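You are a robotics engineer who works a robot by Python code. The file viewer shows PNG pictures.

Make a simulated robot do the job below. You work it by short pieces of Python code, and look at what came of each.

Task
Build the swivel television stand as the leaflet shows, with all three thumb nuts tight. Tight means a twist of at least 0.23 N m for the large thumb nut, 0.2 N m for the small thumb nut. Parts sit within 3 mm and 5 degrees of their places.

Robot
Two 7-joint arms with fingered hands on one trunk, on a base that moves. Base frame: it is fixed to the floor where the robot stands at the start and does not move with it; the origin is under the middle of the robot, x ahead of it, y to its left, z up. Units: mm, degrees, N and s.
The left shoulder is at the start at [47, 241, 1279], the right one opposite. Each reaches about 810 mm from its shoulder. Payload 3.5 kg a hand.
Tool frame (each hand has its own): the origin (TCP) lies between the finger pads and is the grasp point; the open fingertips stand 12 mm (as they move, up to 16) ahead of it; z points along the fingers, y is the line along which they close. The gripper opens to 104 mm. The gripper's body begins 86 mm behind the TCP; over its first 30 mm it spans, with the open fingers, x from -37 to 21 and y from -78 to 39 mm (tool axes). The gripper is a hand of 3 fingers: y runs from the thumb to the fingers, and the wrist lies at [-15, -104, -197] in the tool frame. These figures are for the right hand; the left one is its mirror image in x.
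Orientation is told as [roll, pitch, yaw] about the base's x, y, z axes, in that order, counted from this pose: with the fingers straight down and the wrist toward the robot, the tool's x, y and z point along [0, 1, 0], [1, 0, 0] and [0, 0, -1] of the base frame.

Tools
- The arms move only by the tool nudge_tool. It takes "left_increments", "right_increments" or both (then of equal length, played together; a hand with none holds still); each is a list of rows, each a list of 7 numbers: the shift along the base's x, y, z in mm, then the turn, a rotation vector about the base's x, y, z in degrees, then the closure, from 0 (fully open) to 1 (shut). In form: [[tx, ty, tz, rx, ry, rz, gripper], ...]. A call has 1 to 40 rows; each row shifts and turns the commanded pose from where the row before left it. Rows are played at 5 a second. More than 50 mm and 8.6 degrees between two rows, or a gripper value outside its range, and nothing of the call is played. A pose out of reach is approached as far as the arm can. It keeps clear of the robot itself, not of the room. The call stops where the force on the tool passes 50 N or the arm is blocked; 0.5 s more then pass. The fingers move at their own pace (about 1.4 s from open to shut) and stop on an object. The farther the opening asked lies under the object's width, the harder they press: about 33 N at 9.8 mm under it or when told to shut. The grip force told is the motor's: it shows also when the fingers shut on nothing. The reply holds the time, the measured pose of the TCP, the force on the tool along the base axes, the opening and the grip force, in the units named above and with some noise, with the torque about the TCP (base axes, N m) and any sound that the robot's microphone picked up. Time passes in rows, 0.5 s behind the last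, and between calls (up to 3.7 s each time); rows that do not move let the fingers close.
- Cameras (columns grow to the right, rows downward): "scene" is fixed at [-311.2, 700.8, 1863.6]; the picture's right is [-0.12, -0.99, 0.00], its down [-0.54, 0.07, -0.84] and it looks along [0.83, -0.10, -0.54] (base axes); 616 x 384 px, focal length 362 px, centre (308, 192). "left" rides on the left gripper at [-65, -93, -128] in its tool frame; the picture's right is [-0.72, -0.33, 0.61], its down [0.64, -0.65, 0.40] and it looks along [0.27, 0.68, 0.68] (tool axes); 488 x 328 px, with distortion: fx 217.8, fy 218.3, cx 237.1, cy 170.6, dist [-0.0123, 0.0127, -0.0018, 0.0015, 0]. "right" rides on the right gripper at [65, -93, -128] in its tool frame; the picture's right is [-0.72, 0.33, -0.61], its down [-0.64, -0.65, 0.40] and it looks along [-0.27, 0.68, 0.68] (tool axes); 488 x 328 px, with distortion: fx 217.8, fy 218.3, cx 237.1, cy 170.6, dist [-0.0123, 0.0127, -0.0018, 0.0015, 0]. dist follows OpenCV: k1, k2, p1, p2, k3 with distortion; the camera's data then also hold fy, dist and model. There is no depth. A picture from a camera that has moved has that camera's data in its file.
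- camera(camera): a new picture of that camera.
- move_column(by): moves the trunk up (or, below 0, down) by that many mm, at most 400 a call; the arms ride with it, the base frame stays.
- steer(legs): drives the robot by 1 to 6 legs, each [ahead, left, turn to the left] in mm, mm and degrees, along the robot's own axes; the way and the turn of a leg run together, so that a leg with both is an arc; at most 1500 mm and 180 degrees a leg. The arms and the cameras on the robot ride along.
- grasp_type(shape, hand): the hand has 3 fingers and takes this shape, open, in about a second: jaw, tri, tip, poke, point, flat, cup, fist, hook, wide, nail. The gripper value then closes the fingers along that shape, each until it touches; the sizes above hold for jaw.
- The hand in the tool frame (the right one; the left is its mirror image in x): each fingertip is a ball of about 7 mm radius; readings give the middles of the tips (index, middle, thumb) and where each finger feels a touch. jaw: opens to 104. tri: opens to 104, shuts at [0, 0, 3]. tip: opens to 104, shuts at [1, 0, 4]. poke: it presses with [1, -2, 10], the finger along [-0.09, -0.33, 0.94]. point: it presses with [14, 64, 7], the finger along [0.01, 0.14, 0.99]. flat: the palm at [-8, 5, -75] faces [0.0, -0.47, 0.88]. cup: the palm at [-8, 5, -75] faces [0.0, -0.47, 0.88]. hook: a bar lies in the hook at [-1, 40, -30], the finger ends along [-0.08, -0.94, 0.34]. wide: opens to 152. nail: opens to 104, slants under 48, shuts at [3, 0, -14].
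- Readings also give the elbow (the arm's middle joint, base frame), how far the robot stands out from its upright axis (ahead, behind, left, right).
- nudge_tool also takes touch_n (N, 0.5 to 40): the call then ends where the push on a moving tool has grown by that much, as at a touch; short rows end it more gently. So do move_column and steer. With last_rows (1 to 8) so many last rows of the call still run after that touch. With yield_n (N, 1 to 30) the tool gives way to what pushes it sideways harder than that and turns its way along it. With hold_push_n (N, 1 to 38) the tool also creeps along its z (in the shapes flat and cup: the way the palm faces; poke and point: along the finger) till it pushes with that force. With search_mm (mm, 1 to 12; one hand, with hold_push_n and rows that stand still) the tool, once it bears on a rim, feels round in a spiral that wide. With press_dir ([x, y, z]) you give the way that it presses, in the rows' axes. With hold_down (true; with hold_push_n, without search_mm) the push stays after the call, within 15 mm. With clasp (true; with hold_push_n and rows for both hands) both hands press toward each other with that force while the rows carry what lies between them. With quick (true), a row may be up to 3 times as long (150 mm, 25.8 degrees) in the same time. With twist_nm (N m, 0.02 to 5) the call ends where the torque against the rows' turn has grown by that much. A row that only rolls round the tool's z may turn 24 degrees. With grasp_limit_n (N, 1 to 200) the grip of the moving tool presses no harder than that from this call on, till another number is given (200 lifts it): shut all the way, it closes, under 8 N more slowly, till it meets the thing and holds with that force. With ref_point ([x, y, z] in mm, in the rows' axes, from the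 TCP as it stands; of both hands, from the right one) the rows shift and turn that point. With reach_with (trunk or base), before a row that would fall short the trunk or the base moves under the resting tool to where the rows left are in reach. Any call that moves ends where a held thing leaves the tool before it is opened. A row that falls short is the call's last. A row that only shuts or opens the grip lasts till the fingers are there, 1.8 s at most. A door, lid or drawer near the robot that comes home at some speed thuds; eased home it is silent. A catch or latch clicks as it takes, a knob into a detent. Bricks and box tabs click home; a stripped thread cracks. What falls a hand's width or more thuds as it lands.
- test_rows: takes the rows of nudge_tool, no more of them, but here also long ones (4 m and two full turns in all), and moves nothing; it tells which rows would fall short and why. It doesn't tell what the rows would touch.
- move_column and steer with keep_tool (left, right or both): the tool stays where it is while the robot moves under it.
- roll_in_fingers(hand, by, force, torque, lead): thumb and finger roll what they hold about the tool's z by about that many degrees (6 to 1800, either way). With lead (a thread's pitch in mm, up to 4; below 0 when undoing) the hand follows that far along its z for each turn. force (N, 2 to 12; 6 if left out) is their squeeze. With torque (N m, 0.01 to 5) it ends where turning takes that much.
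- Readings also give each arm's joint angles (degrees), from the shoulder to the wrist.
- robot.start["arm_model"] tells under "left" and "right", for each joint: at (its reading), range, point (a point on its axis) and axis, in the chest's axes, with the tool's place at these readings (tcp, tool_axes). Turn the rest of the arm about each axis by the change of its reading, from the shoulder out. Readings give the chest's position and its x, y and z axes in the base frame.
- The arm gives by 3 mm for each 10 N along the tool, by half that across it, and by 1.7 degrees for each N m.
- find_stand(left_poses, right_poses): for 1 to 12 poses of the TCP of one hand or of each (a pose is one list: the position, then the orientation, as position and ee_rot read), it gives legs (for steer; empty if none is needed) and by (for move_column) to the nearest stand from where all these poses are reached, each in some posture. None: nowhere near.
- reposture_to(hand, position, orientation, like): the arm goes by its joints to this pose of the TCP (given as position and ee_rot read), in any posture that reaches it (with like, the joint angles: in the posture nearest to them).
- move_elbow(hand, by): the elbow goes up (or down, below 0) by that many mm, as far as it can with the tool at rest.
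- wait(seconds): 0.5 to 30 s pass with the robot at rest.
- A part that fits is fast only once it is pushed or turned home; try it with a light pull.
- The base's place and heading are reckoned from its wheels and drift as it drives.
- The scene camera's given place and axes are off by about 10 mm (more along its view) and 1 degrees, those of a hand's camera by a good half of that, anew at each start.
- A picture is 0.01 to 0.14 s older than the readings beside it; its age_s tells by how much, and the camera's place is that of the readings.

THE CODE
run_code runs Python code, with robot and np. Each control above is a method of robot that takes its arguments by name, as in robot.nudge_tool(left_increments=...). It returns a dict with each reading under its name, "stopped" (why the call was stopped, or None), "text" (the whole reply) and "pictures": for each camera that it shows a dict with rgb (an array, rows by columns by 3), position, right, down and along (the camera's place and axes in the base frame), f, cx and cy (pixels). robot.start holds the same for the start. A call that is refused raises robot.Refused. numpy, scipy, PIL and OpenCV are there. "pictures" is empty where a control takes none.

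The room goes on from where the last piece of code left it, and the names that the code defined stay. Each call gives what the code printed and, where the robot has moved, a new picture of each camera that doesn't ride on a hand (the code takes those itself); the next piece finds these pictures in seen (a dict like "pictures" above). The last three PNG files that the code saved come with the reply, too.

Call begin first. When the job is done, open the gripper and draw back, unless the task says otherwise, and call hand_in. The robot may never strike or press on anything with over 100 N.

Request:
begin()

```text
The code runs in /workdir/runs/start0.
time_s: 0.0
left_position: [405.0, 239.8, 1094.0]
left_ee_rot: [0.0, -0.1, 0.0]
left_force: [0.2, -0.5, -0.3]
left_wrist_torque: [0.04, -0.02, -0.01]
left_grip_width: 103.5
left_grip_force: 0.1
left_shape: jaw
left_fingertips: [[-5.9, 58.8, 2.0], [11.5, 58.6, 4.3], [0.2, -58.7, 1.9]]
left_joint angles: [36.5, 39.3, -17.0, 140.0, 39.7, -114.9, 44.0]
left_elbow: [197.3, 426.4, 1093.4]
right_position: [417.6, -169.4, 1062.4]
right_ee_rot: [0.0, 0.0, 0.0]
right_force: [0.1, -0.5, -0.7]
right_wrist_torque: [-0.04, 0.01, 0.02]
right_grip_width: 103.7
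right_grip_force: 0.0
right_shape: jaw
right_fingertips: [[6.7, 58.3, 2.5], [-10.7, 59.0, 4.1], [-0.3, -58.6, 1.5]]
right_joint angles: [40.0, 29.4, -33.1, 135.9, 26.2, -115.2, 49.0]
right_elbow: [224.2, -375.4, 1075.2]
trunk travel left (down, up): [-375.0, 379.0]
robot x, y, heading: [-0.1, -0.5, -0.0]
stands out: [493.0, 240.0, 497.0, 448.0]
chest position: [26.9, 0.4, 1280.2]
chest axes: [[0.9972, 0.0, -0.0753], [0.0, 1.0, 0.0], [0.0753, 0.0, 0.9972]]
at 0 s; pictures: scene
```

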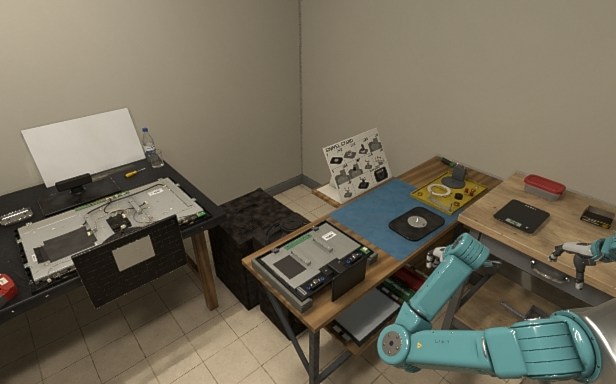

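```python
from PIL import Image
import cv2, json
print({k:v for k,v in robot.start.items() if k not in ('pictures','text')})
def save(p,name,s=2):
    im=Image.fromarray(p['rgb']); im=im.resize((im.width*s,im.height*s),Image.LANCZOS); im.save(name)
P={}
for c in ['scene','left','right']:
    r=robot.camera(camera=c); P[c]=r['pictures'][c]; save(P[c],c+'.png',3 if c=='scene' else 2)
    print({k:v for k,v in P[c].items() if k!='rgb'})
```

```text
{'stopped': None, 'time_s': 0.0, 'left_position': [405.0, 239.8, 1094.0], 'left_ee_rot': [0.0, -0.1, 0.0], 'left_force': [0.2, -0.5, -0.3], 'left_wrist_torque': [0.04, -0.02, -0.01], 'left_grip_width': 103.5, 'left_grip_force': 0.1, 'left_shape': 'jaw', 'left_fingertips': [[-5.9, 58.8, 2.0], [11.5, 58.6, 4.3], [0.2, -58.7, 1.9]], 'left_joint angles': [36.5, 39.3, -17.0, 140.0, 39.7, -114.9, 44.0], 'left_elbow': [197.3, 426.4, 1093.4], 'right_position': [417.6, -169.4, 1062.4], 'right_ee_rot': [0.0, 0.0, 0.0], 'right_force': [0.1, -0.5, -0.7], 'right_wrist_torque': [-0.04, 0.01, 0.02], 'right_grip_width': 103.7, 'right_grip_force': 0.0, 'right_shape': 'jaw', 'right_fingertips': [[6.7, 58.3, 2.5], [-10.7, 59.0, 4.1], [-0.3, -58.6, 1.5]], 'right_joint angles': [40.0, 29.4, -33.1, 135.9, 26.2, -115.2, 49.0], 'right_elbow': [224.2, -375.4, 1075.2], 'trunk travel left (down, up)': [-375.0, 379.0], 'robot x, y, heading': [-0.1, -0.5, -0.0], 'stands out': [493.0, 240.0, 497.0, 448.0], 'chest position': [26.9, 0.4, 1280.2], 'chest axes': [[0.9972, 0.0, -0.0753], [0.0, 1.0, 0.0], [0.0753, 0.0, 0.9972]], 'arm_model': {'left': {'at': [36.53, 39.26, -16.97, 139.98, 39.65, -114.91, 43.99], 'range': [[-66.0, 170.0], [-23.0, 147.0], [-147.0, 147.0], [2.0, 144.0], [-164.0, 164.0], [-115.0, 115.0], [-172.0, 172.0]], 'point': [[20.0, 173.5, 0.0],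 [20.0, 240.5, 0.0], [61.7, 297.8, -56.3], [184.2, 424.9, -175.5], [231.0, 375.5, -111.2], [271.1, 256.2, 30.2], [307.4, 256.2, -11.1]], 'axis': [[0.0, -1.0, 0.0], [0.8035, 0.0, 0.5953], [-0.4609, -0.6329, 0.6221], [0.1258, -0.7405, -0.6602], [-0.2121, 0.63, -0.7471], [-0.5216, -0.7195, -0.4586], [-0.6603, -0.0001, 0.751]], 'slides': [False, False, False, False, False, False, False], 'tcp': [390.1, 241.2, -158.6], 'tool_axes': [[-0.0001, 1.0, 0.0001], [0.9972, 0.0001, 0.0753], [0.0753, 0.0001, -0.9972]]}, 'right': {'at': [40.02, 29.43, -33.1, 135.89, 26.19, -115.17, 49.04], 'range': [[-66.0, 170.0], [-23.0, 147.0], [-147.0, 147.0], [2.0, 144.0], [-164.0, 164.0], [-115.0, 115.0], [-172.0, 172.0]], 'point': [[20.0, -173.5, 0.0], [20.0, -240.5, 0.0], [70.7, -285.0, -60.3], [212.3, -375.1, -191.6], [255.0, -314.1, -134.7], [286.1, -184.7, -0.2], [322.4, -184.7, -41.5]], 'axis': [[0.0, -1.0, 0.0], [-0.7658, 0.0, -0.643], [0.5601, -0.4914, -0.667], [0.1535, -0.7296, 0.6664], [0.1645, 0.6839, 0.7108], [0.5678, -0.6549, 0.4987], [0.66, 0.0002, -0.7512]], 'slides': [False, False, False, False, False, False, False], 'tcp': [405.0, -169.6, -189.0], 'tool_axes': [[-0.0008, 1.0, -0.0004], [0.9972, 0.0009, 0.075], [0.075, -0.0004, -0.9972]]}}}
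{'position': array([-311.2,  700.8, 1863.6]), 'right': array([-0.1238, -0.9923,  0.    ]), 'down': array([-0.5369,  0.067 , -0.841 ]), 'along': array([ 0.8345, -0.1041, -0.5411]), 'f': 362.0, 'cx': 308.0, 'cy': 192.0, 'age_s': 0.1}
{'position': array([ 311.4,  176.9, 1222. ]), 'right': array([-0.3261, -0.7202, -0.6124]), 'down': array([-0.6525,  0.6402, -0.4055]), 'along': array([ 0.6841,  0.2673, -0.6786]), 'f': 217.8, 'cx': 237.1, 'cy': 170.6, 'fy': 218.3, 'dist': array([-0.0123,  0.0127, -0.0018,  0.0015,  0.    ]), 'model': 'radial', 'age_s': 0.098}
{'position': array([ 324.6, -104.3, 1191. ]), 'right': array([ 0.3273, -0.7182,  0.6141]), 'down': array([-0.6516, -0.6422, -0.4038]), 'along': array([ 0.6843, -0.2679, -0.6782]), 'f': 217.8, 'cx': 237.1, 'cy': 170.6, 'fy': 218.3, 'dist': array([-0.0123,  0.0127, -0.0018,  0.0015,  0.    ]), 'model': 'radial', 'age_s': 0.087}
at 0 s; pictures: scene.png, left.png, right.png
```

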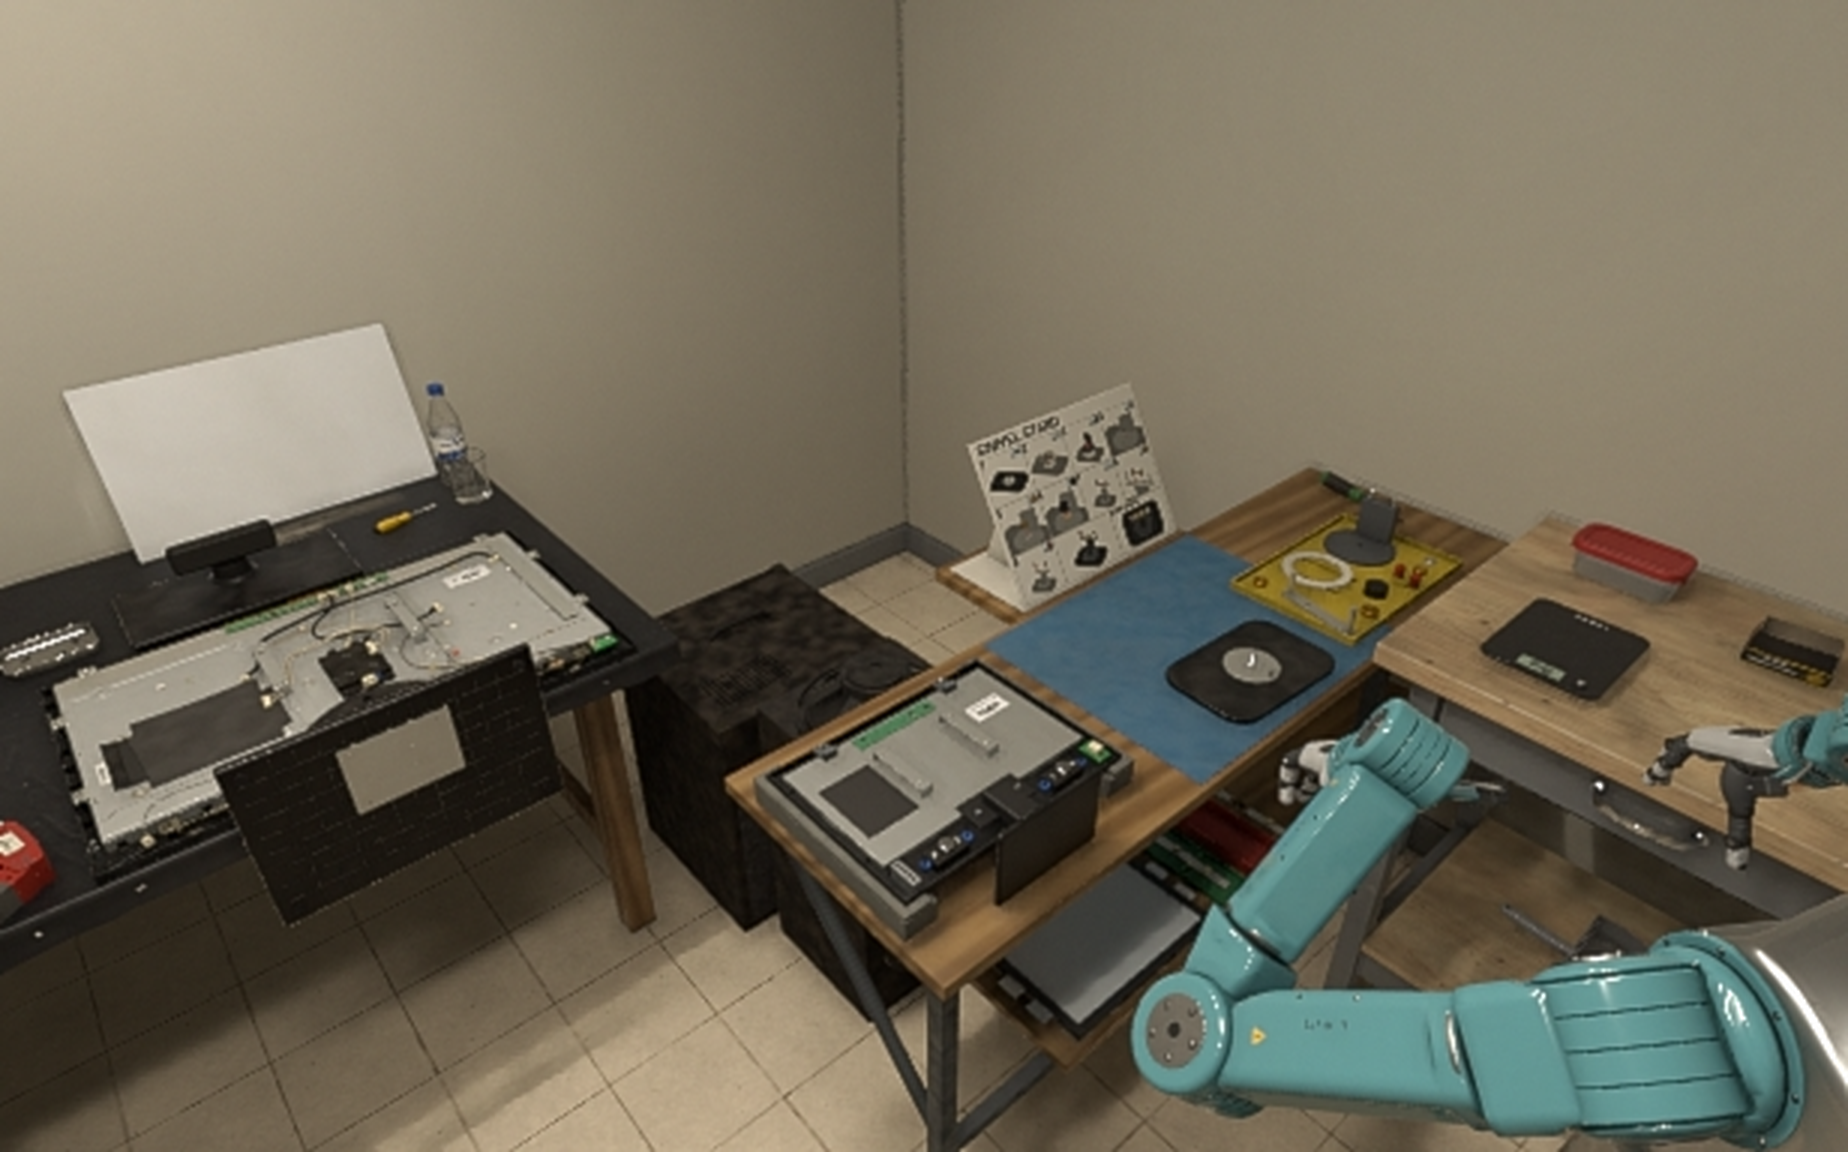

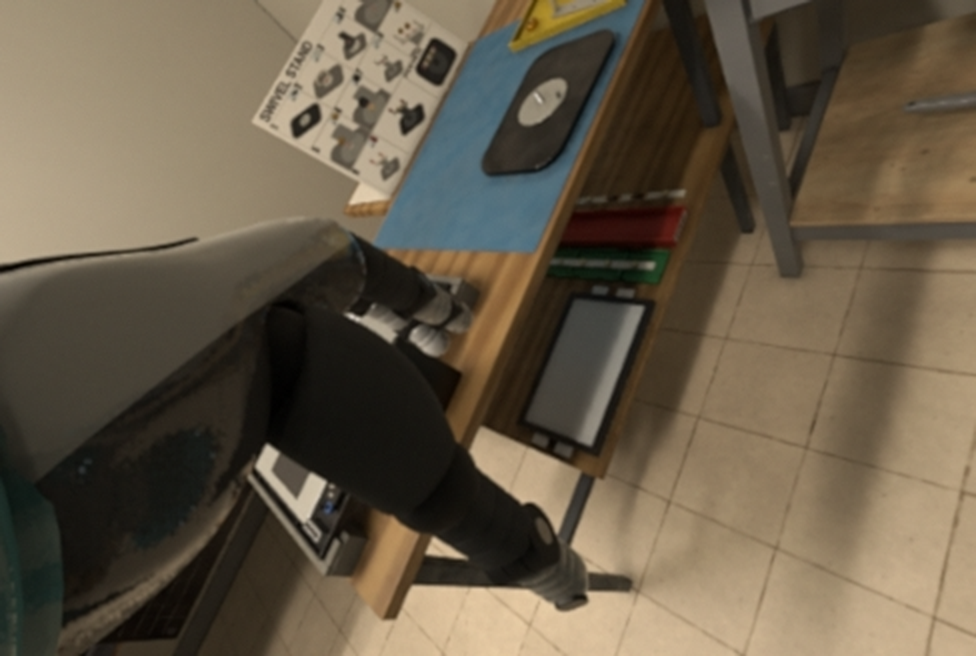

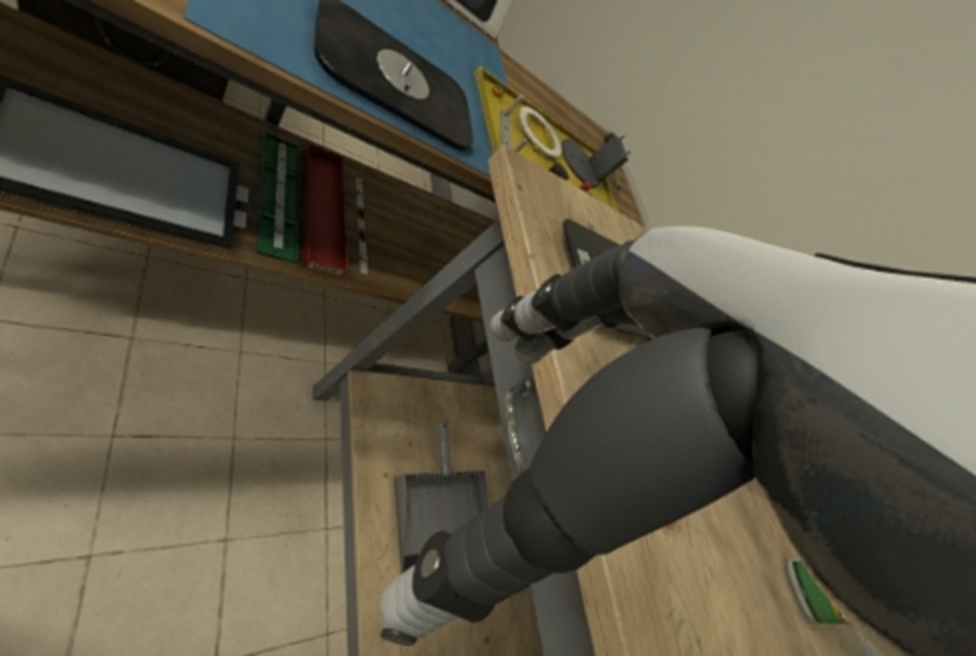

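```python
from scipy.spatial.transform import Rotation as Rot
np.set_printoptions(precision=1,suppress=True,linewidth=150)
def ray(p,u,v):
    if 'dist' in p:
        K=np.array([[p['f'],0,p['cx']],[0,p['fy'],p['cy']],[0,0,1.]])
        x,y=cv2.undistortPoints(np.array([[[u,v]]],float),K,np.array(p['dist'],float))[0,0]
    else: x,y=(u-p['cx'])/p['f'],(v-p['cy'])/p['f']
    d=np.array(p['along'])+x*np.array(p['right'])+y*np.array(p['down'])
    return np.array(p['position'],float),d/np.linalg.norm(d)
def onz(p,u,v,z):
    o,d=ray(p,u,v); return o+d*(z-o[2])/d[2]
def tri(obs):
    A=np.zeros((3,3));b=np.zeros(3);L=[]
    for p,u,v in obs:
        o,d=ray(p,u,v);M=np.eye(3)-np.outer(d,d);A+=M;b+=M@o;L.append((o,M))
    X=np.linalg.solve(A,b)
    return X,np.array([np.linalg.norm(M@(X-o)) for o,M in L])
def proj(p,X):
    X=np.atleast_2d(np.array(X,float))-p['position']
    c=np.stack([X@p['right'],X@p['down'],X@p['along']],1)
    if 'dist' in p:
        K=np.array([[p['f'],0,p['cx']],[0,p['fy'],p['cy']],[0,0,1.]])
        return cv2.projectPoints(c,np.zeros(3),np.zeros(3),K,np.array(p['dist'],float))[0][:,0]
    return np.stack([p['cx']+p['f']*c[:,0]/c[:,2],p['cy']+p['f']*c[:,1]/c[:,2]],1)
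S,L,R_=P['scene'],P['left'],P['right']
print('disc',tri([(S,1252/3,666/3),(L,541/2,102/2),(R_,403/2,74/2)]))
print('corner bench2',tri([(S,1377/3,648/3),(R_,503/2,146/2)]))
print('bench1 near left corner',tri([(S,946/3,988/3),(L,388/2,617/2)]))
print('mat corner',tri([(S,1203/3,783/3),(L,535/2,251/2),(R_,187/2,20/2)]))
print('leaflet tl',tri([(S,968/3,444/3),(L,252/2,122/2)]))
print('leaflet bl',tri([(S,1026/3,608/3),(L,390/2,196/2)]))
print('leaflet br',tri([(S,1178/3,530/3),(L,470/2,45/2)]))
print('tray',tri([(S,1230/3,583/3),(L,511/2,46/2),(R_,478/2,68/2)]))
im=Image.fromarray(S['rgb']).crop((300,110,520,260)).resize((1540,1050),Image.LANCZOS); im.save('c.png')
```

```text
disc (array([933.7,  47.2, 869.5]), array([12.6,  9.9,  9.1]))
corner bench2 (array([ 874. , -115.5,  928.6]), array([10.4, 10.4]))
bench1 near left corner (array([469.5, 581.6, 811.4]), array([10.1, 10.1]))
mat corner (array([729.2, 192.6, 844. ]), array([15.8,  8.5,  8.5]))
leaflet tl (array([1265.1,  431.8, 1091.1]), array([0.7, 0.7]))
leaflet bl (array([1142.6,  347. ,  850.2]), array([5.5, 5.5]))
leaflet br (array([1318.2,   34.4,  868.6]), array([0.8, 0.8]))
tray (array([1152.1,   -1.7,  868.7]), array([7.9, 6.6, 6.9]))
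at 0 s; pictures: c.png
```

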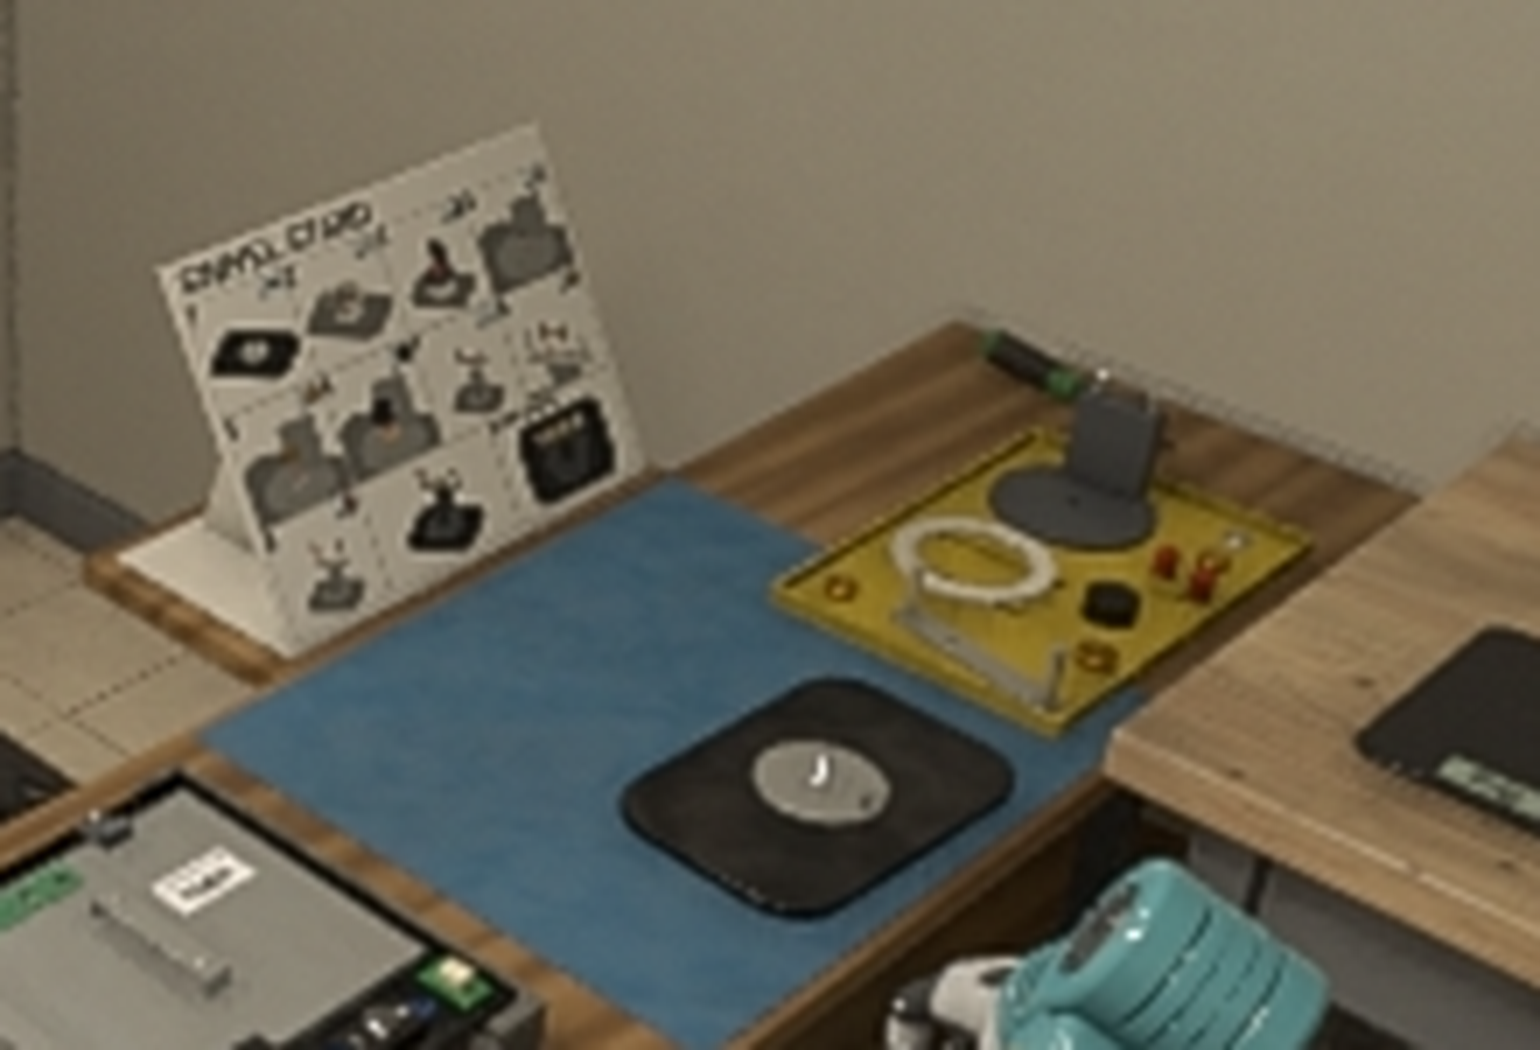

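```python
R0=np.array([[0,1,0],[1,0,0],[0,0,-1.]]).T
def rpy2R(rpy): return Rot.from_euler('xyz',rpy,degrees=True).as_matrix()@R0
def R2rpy(R): return Rot.from_matrix(R@R0.T).as_euler('xyz',degrees=True)
ST={'r':robot.start}
GR={'left':0.,'right':0.}
def upd(r):
    if 'left_position' in r: ST['r']=r
    return r
def pose(h):
    r=ST['r']; return np.array(r[h+'_position'],float),rpy2R(r[h+'_ee_rot'])
def brief(r,h):
    print(h,'t',r['time_s'],'pos',r[h+'_position'],'rot',r[h+'_ee_rot'],'F',r[h+'_force'],'T',r[h+'_wrist_torque'],'w',r[h+'_grip_width'],'gf',r[h+'_grip_force'],'stop',r['stopped'])
def rows_to(h,p,R=None,g=None,step=30,ang=6,frm=None):
    p0,Rc=frm if frm is not None else pose(h)
    if R is None: R=Rc
    if p is None: p=p0
    if g is None: g=GR[h]
    d=np.array(p,float)-p0; rv=Rot.from_matrix(R@Rc.T).as_rotvec(degrees=True)
    n=int(max(1,np.ceil(np.linalg.norm(d)/step),np.ceil(np.linalg.norm(rv)/ang)))
    return [[*map(float,d/n),*map(float,rv/n),float(g)] for _ in range(n)]
def play(h,rows,v=True,**kw):
    for i in range(0,len(rows),40):
        r=upd(robot.nudge_tool(**{h+'_increments':rows[i:i+40]},**kw))
        GR[h]=rows[min(i+39,len(rows)-1)][6]
        if r['stopped']: break
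    if v: brief(r,h)
    return r
def go(h,p=None,R=None,g=None,step=30,ang=6,v=True,**kw):
    return play(h,rows_to(h,p,R,g,step,ang),v=v,**kw)
def test(h,p,R=None):
    r=robot.test_rows(**{h+'_increments':rows_to(h,p,R,None,48,8)[:40]}); print(r['text']); return r
PIC={}
def snap(h,name,s=2):
    r=robot.camera(camera=h); upd(r); p=dict(r['pictures'][h])
    if h!='scene': p['tcp']=pose(h); p['hand']=h
    PIC[name]=p
    if s: save(p,name+'.png',s)
    return p
r=robot.camera(camera='right'); print(r['text']); print(r.keys())
test('right',[450,-169,1150],rpy2R([0,50,0]))
```

```text
taken
dict_keys(['stopped', 'text', 'taken', 'pictures'])
every row is in reach
right fingertips at the last pose, as now bent (base frame): [[484.0, -163.0, 1103.0], [484.0, -180.0, 1102.0], [409.0, -169.0, 1193.0]]
at 0 s; pictures: scene
```

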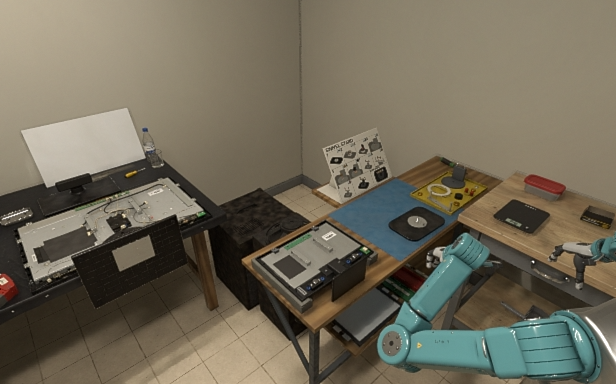

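```python
r=go('right',[450,-169,1150],rpy2R([0,55,0])); print(r['text'])
p=snap('right','r1')
```

```text
right t 3.2 pos [450.2, -168.7, 1150.2] rot [0.4, 55.1, 0.5] F [0.8, 0.0, -0.8] T [-0.02, 0.02, -0.02] w 103.7 gf 0.2 stop None
time_s: 3.2
left_position: [405.1, 239.9, 1094.0]
left_ee_rot: [0.0, -0.1, 0.0]
left_force: [0.6, -0.6, 0.9]
left_wrist_torque: [0.0, -0.02, 0.0]
left_grip_width: 103.5
left_grip_force: 0.1
left_shape: jaw
left_fingertips: [[-5.9, 58.8, 2.0], [11.5, 58.6, 4.3], [0.2, -58.7, 1.9]]
left_joint angles: [36.2, 39.3, -17.0, 139.9, 39.4, -114.6, 43.9]
left_elbow: [196.6, 424.3, 1092.9]
right_position: [450.2, -168.7, 1150.2]
right_ee_rot: [0.4, 55.1, 0.5]
right_force: [0.8, 0.0, -0.8]
right_wrist_torque: [-0.02, 0.02, -0.02]
right_grip_width: 103.7
right_grip_force: 0.2
right_shape: jaw
right_fingertips: [[6.7, 58.3, 2.5], [-10.7, 59.0, 4.1], [-0.3, -58.6, 1.5]]
right_joint angles: [95.1, 25.8, -77.5, 68.3, 99.3, -115.0, 46.3]
right_elbow: [327.9, -345.3, 1292.7]
right joints allow a turn about the tool's z of: [60.0, -80.0]
trunk travel left (down, up): [-375.0, 379.0]
robot x, y, heading: [-0.1, -0.5, -0.0]
stands out: [610.0, 240.0, 497.0, 418.0]
chest position: [26.5, -0.6, 1282.4]
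chest axes: [[0.9972, 0.0, -0.0745], [0.0, 1.0, -0.0001], [0.0745, 0.0001, 0.9972]]
at 3 s; pictures: scene, r1.png
```

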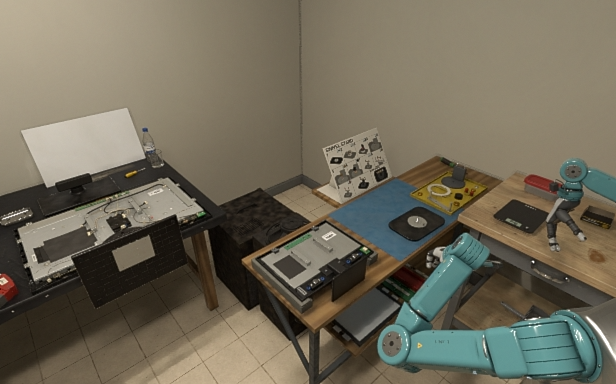

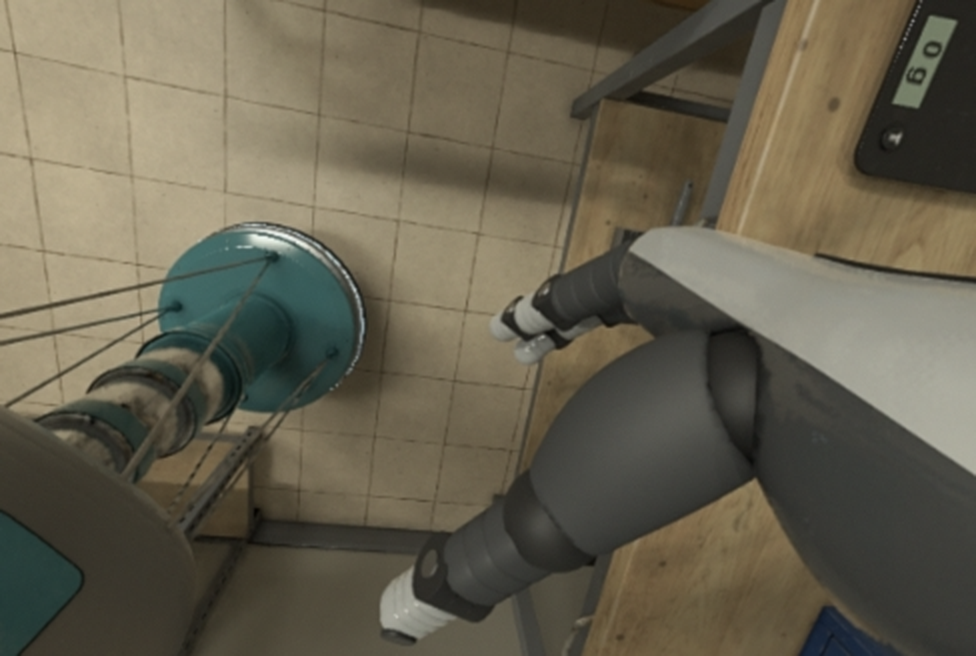

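```python
p=PIC['r1']
th=np.radians(30); U=np.array([np.cos(th),np.sin(th),0]); V=np.array([-np.sin(th),np.cos(th),0])
def uv(X): return np.array([X@U,X@V,X[2]])
for nm,(a,b,z) in dict(leg=(578,113,0),leg2=(500,497,0),b1=(367,325,150),b2=(262,222,150)).items():
    X=onz(p,a/2,b/2,z); print(nm,X,uv(X))
print('leg tri',uv(tri([(p,578/2,116/2),(R_,320/2,398/2),(L,790/2,275/2)])[0]))
for a,b in [(787,0),(718,222),(585,655)]:
    X=onz(p,a/2,b/2,928); print('edge',X,uv(X))
for a,b in [(395,617),(470,440),(547,250),(650,0)]:
    X=onz(L,a/2,b/2,850); print('edge1',X,uv(X))
for a,b in [(150,0),(490,182)]:
    X=onz(R_,a/2,b/2,850); print('edge1r',X,uv(X))
for a,b in [(946,988),(1380,655),(1310,467),(725,780)]:
    X=onz(S,a/3,b/3,850); print('edge1s',X,uv(X))
for a,b in [(1377,648),(1847,890),(1545,513)]:
    X=onz(S,a/3,b/3,928); print('edge2s',X,uv(X))
```

```text
leg [ 941.3 -221.     0. ] [ 704.7 -662.     0. ]
leg2 [ -79.7 -936.     0. ] [-537.  -770.7    0. ]
b1 [ 140.6 -177.1  150. ] [  33.2 -223.7  150. ]
b2 [169.6 179.3 150. ] [236.5  70.5 150. ]
leg tri [ 697.4 -664.    -0.5]
edge [ 790.4 -194.6  928. ] [ 587.2 -563.7  928. ]
edge [ 658.1 -287.9  928. ] [ 426.  -578.4  928. ]
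edge [ 242.8 -579.4  928. ] [ -79.4 -623.2  928. ]
edge1 [459.8 541.  850. ] [668.7 238.6 850. ]
edge1 [573.8 381.  850. ] [687.4  43.  850. ]
edge1 [720.6 184.1 850. ] [ 716.1 -200.9  850. ]
edge1 [ 959.7 -141.   850. ] [ 760.6 -602.   850. ]
edge1r [717.9 213.4 850. ] [ 728.4 -174.2  850. ]
edge1r [ 950.1 -144.4  850. ] [ 750.7 -600.1  850. ]
edge1s [429.2 584.4 850. ] [663.9 291.5 850. ]
edge1s [ 940.  -167.4  850. ] [ 730.4 -615.   850. ]
edge1s [1562.9 -328.   850. ] [ 1189.5 -1065.5   850. ]
edge1s [785.4 831.7 850. ] [1096.1  327.6  850. ]
edge2s [ 860.2 -104.2  928. ] [ 692.8 -520.4  928. ]
edge2s [ 373.6 -406.4  928. ] [ 120.4 -538.7  928. ]
edge2s [1199.4 -582.8  928. ] [  747.3 -1104.4   928. ]
at 3 s; pictures: none, as the robot has not moved
```

```python
th=np.radians(35); U=np.array([np.cos(th),np.sin(th),0]); V=np.array([-np.sin(th),np.cos(th),0])
go('right',[430,-169,1150],rpy2R([0,0,0]))
go('left',[430,240,1150],rpy2R([0,0,0]))
r=upd(robot.steer(legs=[[380,0,0]])); print(r['text'])
snap('left','l2');snap('right','r2');
```

```text
right t 5.7 pos [429.1, -169.6, 1150.3] rot [0.0, 0.0, -0.2] F [0.8, -0.4, -0.1] T [0.0, -0.03, -0.04] w 103.6 gf 0.1 stop None
left t 6.6 pos [427.7, 242.8, 1148.4] rot [0.1, 0.0, 0.0] F [0.1, 0.6, -0.4] T [-0.01, 0.01, 0.02] w 103.5 gf 0.1 stop None
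time_s: 9.4
left_position: [809.1, 242.6, 1148.1]
left_ee_rot: [0.0, -0.1, 0.0]
left_force: [0.4, -0.8, -0.1]
left_wrist_torque: [-0.02, -0.01, 0.01]
left_grip_width: 103.5
left_grip_force: 0.0
left_shape: jaw
left_fingertips: [[-5.9, 58.8, 2.0], [11.5, 58.6, 4.3], [0.2, -58.7, 1.9]]
left_joint angles: [54.0, 43.6, -24.2, 132.9, 51.0, -115.1, 49.4]
left_elbow: [617.4, 440.1, 1152.5]
right_position: [811.2, -169.0, 1149.9]
right_ee_rot: [0.0, 0.1, -0.1]
right_force: [1.0, -0.1, -0.3]
right_wrist_torque: [-0.02, 0.0, 0.01]
right_grip_width: 103.6
right_grip_force: 0.0
right_shape: jaw
right_fingertips: [[6.7, 58.3, 2.5], [-10.7, 59.0, 4.1], [-0.3, -58.6, 1.5]]
right_joint angles: [102.7, 50.4, -84.0, 131.6, 65.6, -89.8, 80.3]
right_elbow: [640.4, -453.1, 1313.7]
trunk travel left (down, up): [-375.0, 379.0]
robot x, y, heading: [383.5, -3.4, -0.1]
stands out: [506.0, 240.0, 514.0, 518.0]
chest position: [407.2, 0.5, 1280.5]
chest axes: [[0.9971, 0.0008, -0.0757], [-0.0008, 1.0, 0.0], [0.0757, 0.0001, 0.9971]]
at 9 s; pictures: scene, l2.png, r2.png
```

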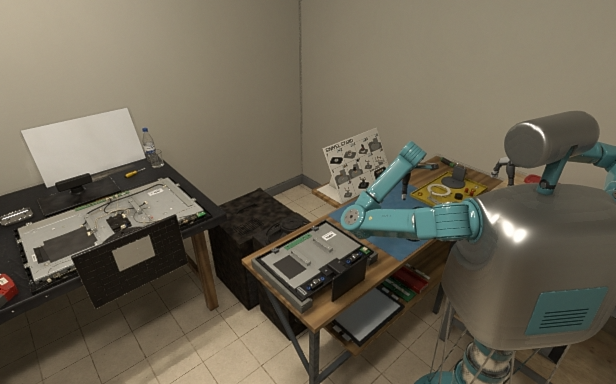

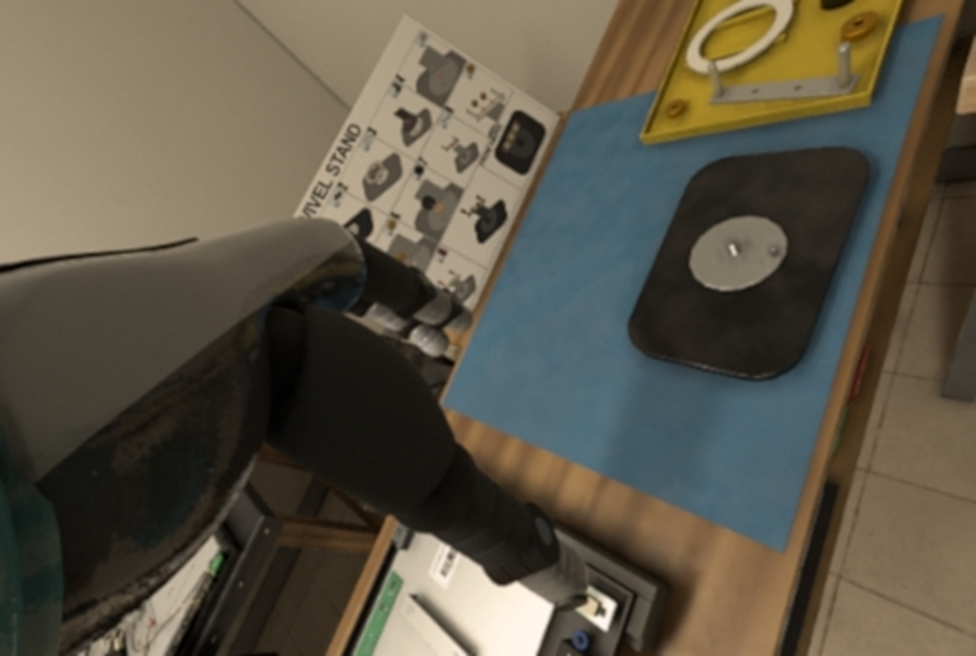

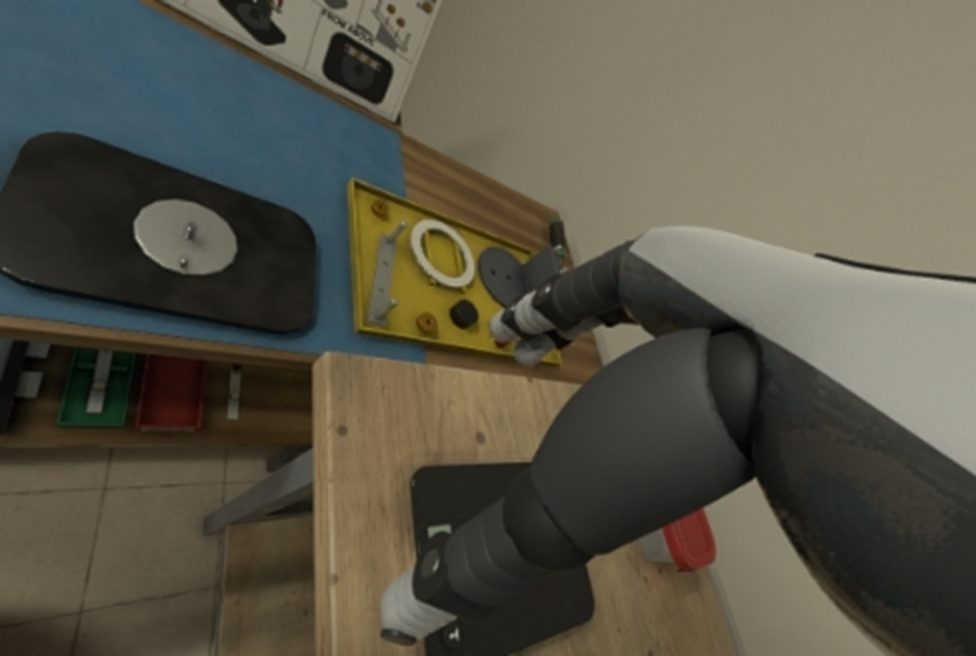

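```python
l2,r2=PIC['l2'],PIC['r2']
def T(*obs):
    X,e=tri([(PIC[n] if isinstance(n,str) else n,a/2,b/2) for n,a,b in obs]); return X,uv(X),e
PIC['l0']=L;PIC['r0']=R_
print('stud base',T(('l2',737,253),('r2',187,237)))
print('pin',T(('l2',775,253),('r2',184,266)))
print('mat nl',T(('l2',785,550),('l0',535,251)))
print('mat nr',T(('l2',943,16),('r2',425,362)))
print('mat fr',T(('l2',571,111),('r2',400,130)))
print('tray fl',T(('l2',642,135),('r2',350,178)))
print('tray nl',T(('l2',868,97),('r2',355,331)))
print('b2 corner',T(('r2',328,352),('r0',503,146)))
print('leaf br',T(('l2',562,113),('r2',395,121)))
print('leaf tr',tri([(l2,405/2,14/2),(S,1129/3,382/3)]))
```

```text
stud base (array([986.6,  51.4, 854.4]), array([ 837.7, -523.8,  854.4]), array([0.9, 0.9]))
pin (array([961.1,  31.7, 852.4]), array([ 805.5, -525.3,  852.4]), array([1.6, 1.6]))
mat nl (array([764.8, 199.4, 823.2]), array([ 740.9, -275.3,  823.2]), array([2.1, 2.1]))
mat nr (array([1068.8, -229.1,  837.6]), array([ 744.1, -800.7,  837.6]), array([2.7, 2.7]))
mat fr (array([1405.3,   16. ,  847.6]), array([1160.3, -792.9,  847.6]), array([3.2, 3.2]))
tray fl (array([1215.9,    1.4,  860.3]), array([ 996.8, -696.2,  860.3]), array([0.2, 0.2]))
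tray nl (array([1037.7, -133.4,  844.8]), array([ 773.5, -704.5,  844.8]), array([3., 3.]))
b2 corner (array([ 951.8, -122. ,  903.3]), array([ 709.7, -645.8,  903.3]), array([0.1, 0.1]))
leaf br (array([1403. ,   29.7,  856.3]), array([1166.3, -780.4,  856.3]), array([1.5, 1.5]))
leaf tr (array([1412. ,  125. , 1120.2]), array([1., 1.]))
at 9 s; pictures: none, as the robot has not moved
```

```python
r=upd(robot.steer(legs=[[140,-20,0]])); print(r['stopped'],r['robot x, y, heading'])
CAM={'left':dict(t=np.array([-65,-93,-128.]),M=np.array([[-0.72,-0.33,0.61],[0.64,-0.65,0.40],[0.27,0.68,0.68]]).T),
     'right':dict(t=np.array([65,-93,-128.]),M=np.array([[-0.72,0.33,-0.61],[-0.64,-0.65,0.40],[-0.27,0.68,0.68]]).T)}
for h,n in (('left','l2'),('right','r2')):
    p=PIC[n]; tp,tR=p['tcp']
    CAM[h]['t']=tR.T@(p['position']-tp); M=tR.T@np.stack([p['right'],p['down'],p['along']],1); u_,_,vt=np.linalg.svd(M); CAM[h]['M']=u_@vt
    print(h,CAM[h]['t'],np.round(CAM[h]['M'].T*1000))
def lookat(h,X,d,dist,px=None,Rref=None,roll=0):
    # tool pose such that X appears at pixel px, seen along d from dist
    if px is None: px=(310,110) if h=='left' else (165,110)
    c=np.array([(px[0]-237.1)/217.8,(px[1]-170.6)/218.3,1]);c/=np.linalg.norm(c)
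    d=np.array(d,float);d/=np.linalg.norm(d)
    if Rref is None: Rref=pose(h)[1]
    a=Rref@CAM[h]['M']@c
    ax=np.cross(a,d);s=np.linalg.norm(ax)
    Rr=Rot.from_rotvec(ax/s*np.arctan2(s,a@d)).as_matrix()@Rref
    Rr=Rot.from_rotvec(d*np.radians(roll)).as_matrix()@Rr
    return np.array(X)-d*dist-Rr@CAM[h]['t'],Rr
def W(u,v,z): return u*U+v*V+np.array([0,0,z])
LC=W(1235,-590,975); nd=0.85*U+np.array([0,0,-0.53])
for dist in (330,260):
    p,Rr=lookat('left',LC,nd,dist,Rref=rpy2R([0,-20,35])); print(p,uv(p),R2rpy(Rr)); test('left',p,Rr)
```

```text
None [519.9, -20.9, -0.0]
left [ -62.8  -91.5 -129.2] [[-720. -327.  613.]
 [ 640. -654.  403.]
 [ 269.  682.  680.]]
right [  64.9  -94.4 -129.4] [[-719.  326. -614.]
 [-642. -651.  406.]
 [-268.  686.  677.]]
[1163.8  197.  1051.8] [1066.3 -506.1 1051.8] [  4.7 -14.   40.4]
every row is in reach
left fingertips at the last pose, as now bent (base frame): [[1210.0, 229.0, 1062.0], [1200.0, 243.0, 1063.0], [1120.0, 160.0, 1036.0]]
[1212.4  231.1 1014.8] [1125.7 -506.1 1014.8] [  4.7 -14.   40.4]
every row is in reach
left fingertips at the last pose, as now bent (base frame): [[1259.0, 264.0, 1025.0], [1249.0, 277.0, 1026.0], [1168.0, 194.0, 998.0]]
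at 11 s; pictures: scene
```

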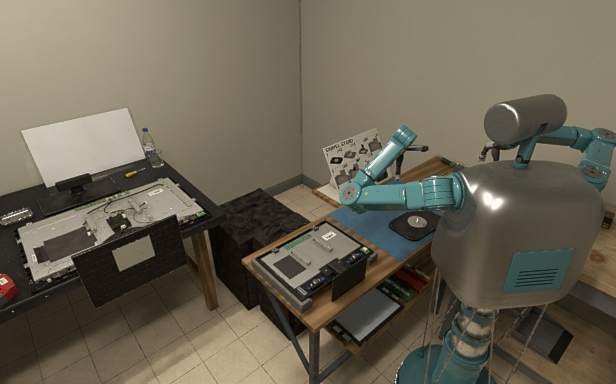

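```python
p,Rr=lookat('left',LC,nd,320,Rref=rpy2R([0,-20,35]))
go('left',p,Rr); snap('left','l3',3);
```

```text
left t 13.3 pos [1170.1, 203.2, 1046.8] rot [4.7, -14.1, 40.3] F [-0.9, 0.2, 0.4] T [0.04, -0.01, -0.02] w 103.5 gf 0.1 stop None
at 13 s; pictures: scene, l3.png
```

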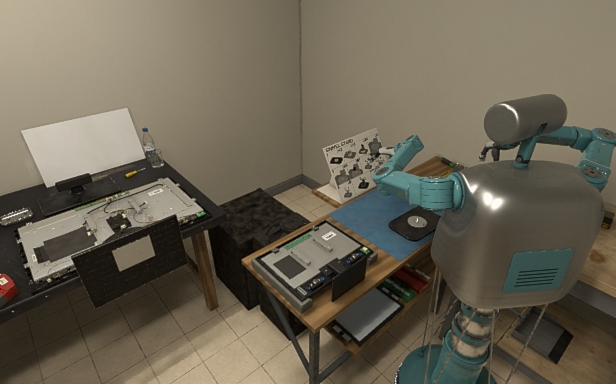

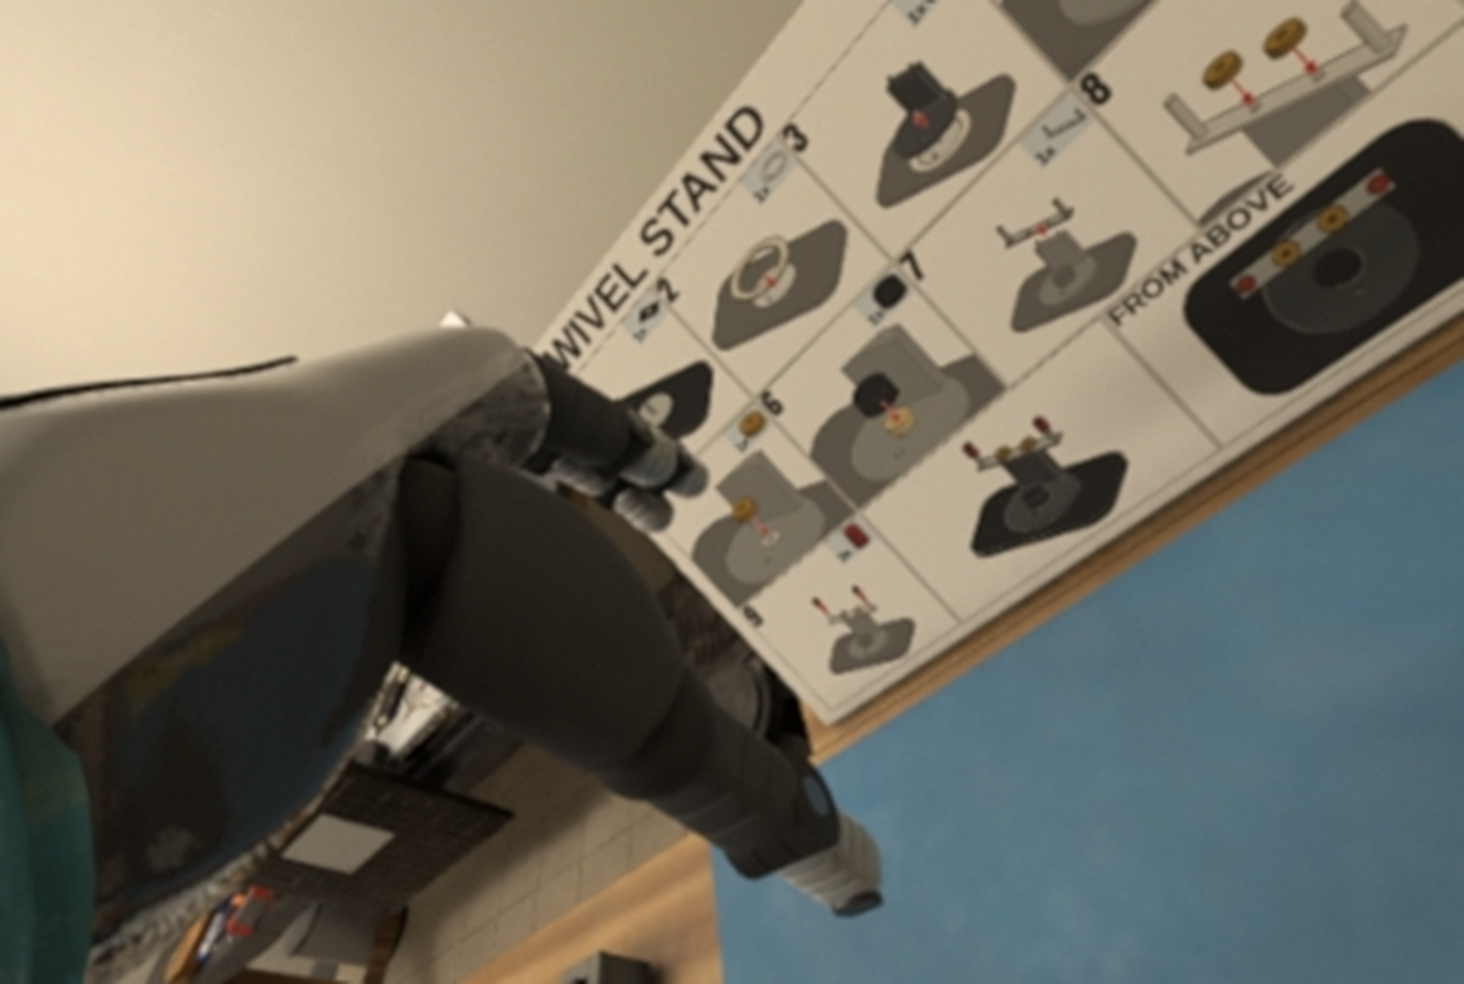

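```python
l3=PIC['l3']
for a,b in [((1338,267),(521,141)),((1103,321),(470,176)),((897,258),(420,155)),((1221,449),(520,192)),((1070,80),(446,105))]:
    X,e=tri([(l3,a[0]/3,a[1]/3),(l2,b[0]/2,b[1]/2)]); print(uv(X),e)
print(uv(tri([(l3,830/3,723/3),(L,390/2,196/2)])[0]))
def rect(p,O,ex,ey,w,hh,sc):
    xs,ys=np.meshgrid(np.arange(int(w*sc))/sc,np.arange(int(hh*sc))/sc)
    X=O+xs.reshape(-1,1)*ex+ys.reshape(-1,1)*ey
    c=(X-p['position'])@np.stack([p['right'],p['down'],p['along']],1)
    x=c[:,0]/c[:,2];y=c[:,1]/c[:,2]
    if 'dist' in p:
        k1,k2,p1,p2,_=p['dist'];r2_=x*x+y*y;f=1+k1*r2_+k2*r2_**2
        x,y=x*f+2*p1*x*y+p2*(r2_+2*x*x),y*f+p1*(r2_+2*y*y)+2*p2*x*y
    mu=(p['cx']+p['f']*x);mv=(p['cy']+p.get('fy',p['f'])*y)
    mu[c[:,2]<=0]=-10
    return cv2.remap(p['rgb'],mu.reshape(xs.shape).astype(np.float32),mv.reshape(xs.shape).astype(np.float32),cv2.INTER_CUBIC)
ey=-(0.42*U+np.array([0,0,0.907])); LO=W(1160,-380,850)-ey*310
Image.fromarray(rect(l3,LO,-V,ey,430,330,3)).save('a.png')
```

```text
[1220.  -723.7  867.6] [2.3 2.3]
[1289.3 -655.   875.2] [4.6 4.6]
[1270.1 -600.   992.4] [1.2 1.2]
[1207.6 -649.1  830.1] [0.3 0.3]
[1264.1 -690.1  996.4] [2.6 2.6]
[1195.  -398.2  829.7]
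at 13 s; pictures: a.png
```

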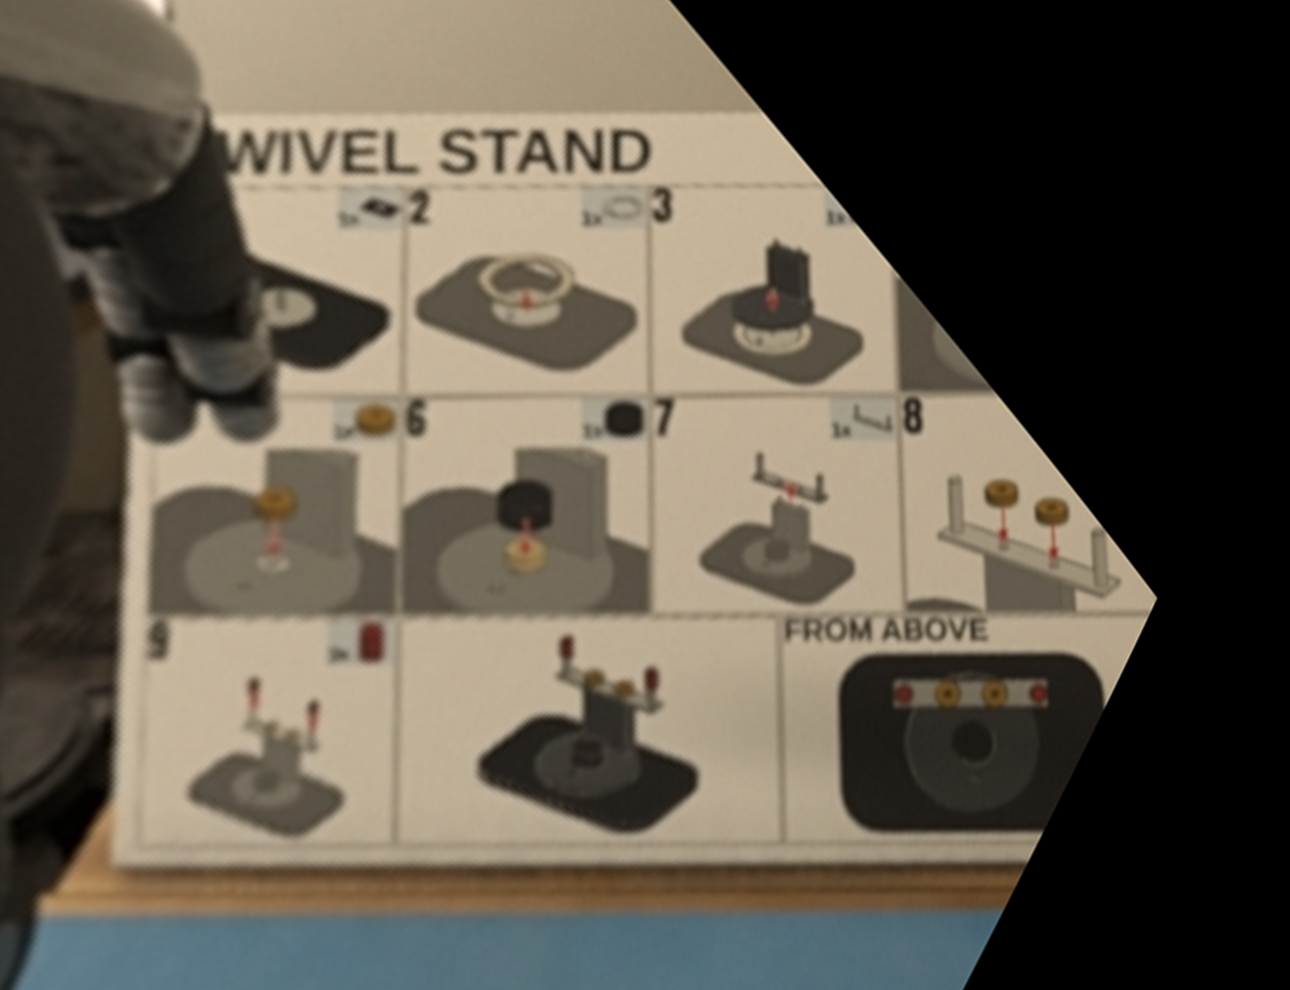

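```python
LB=W(1195,-398,830); ey=-(0.41*U+np.array([0,0,0.912])); ey/=np.linalg.norm(ey); nL=np.cross(-V,ey); print(nL)
HP=np.array([[x,y,z] for x in(-28,28) for y,z in((74,11),(-68,11),(74,-60),(-78,-100),(39,-130))]+[[0,-104,-197]])
def clr(p,Rr):
    X=p+HP@Rr.T; return ((LB-X)@nL).min().round(), X[:,2].min().round()
def LP(x,y): return LB-V*x-ey*y
for x,y in [(110,215),(300,215),(300,130),(110,130),(300,50)]:
  for dist in (200,170):
    p,Rr=lookat('left',LP(x,y),nL+np.array([0,0,-0.15 if y>100 else -0.5]),dist,px=(350,115),Rref=rpy2R([0,-20,35]))
    print(x,y,dist,uv(p),R2rpy(Rr),clr(p,Rr))
```

```text
[ 0.7  0.5 -0.4]
110 215 200 [1228.6 -410.3 1053.2] [  7.4 -21.8  43.8] (np.float64(-4.0), np.float64(1014.0))
110 215 170 [1254.2 -410.3 1037.5] [  7.4 -21.8  43.8] (np.float64(-34.0), np.float64(999.0))
300 215 200 [1228.6 -600.3 1053.2] [  7.4 -21.8  43.8] (np.float64(-4.0), np.float64(1014.0))
300 215 170 [1254.2 -600.3 1037.5] [  7.4 -21.8  43.8] (np.float64(-34.0), np.float64(999.0))
300 130 200 [1193.8 -600.3  975.6] [  7.4 -21.8  43.8] (np.float64(-4.0), np.float64(937.0))
300 130 170 [1219.3 -600.3  959.9] [  7.4 -21.8  43.8] (np.float64(-34.0), np.float64(921.0))
110 130 200 [1193.8 -410.3  975.6] [  7.4 -21.8  43.8] (np.float64(-4.0), np.float64(937.0))
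110 130 170 [1219.3 -410.3  959.9] [  7.4 -21.8  43.8] (np.float64(-34.0), np.float64(921.0))
300 50 200 [1170.6 -600.2  916.5] [10.5 -8.7 42. ] (np.float64(-15.0), np.float64(890.0))
300 50 170 [1191.8 -600.2  895.3] [10.5 -8.7 42. ] (np.float64(-43.0), np.float64(869.0))
at 13 s; pictures: none, as the robot has not moved
```

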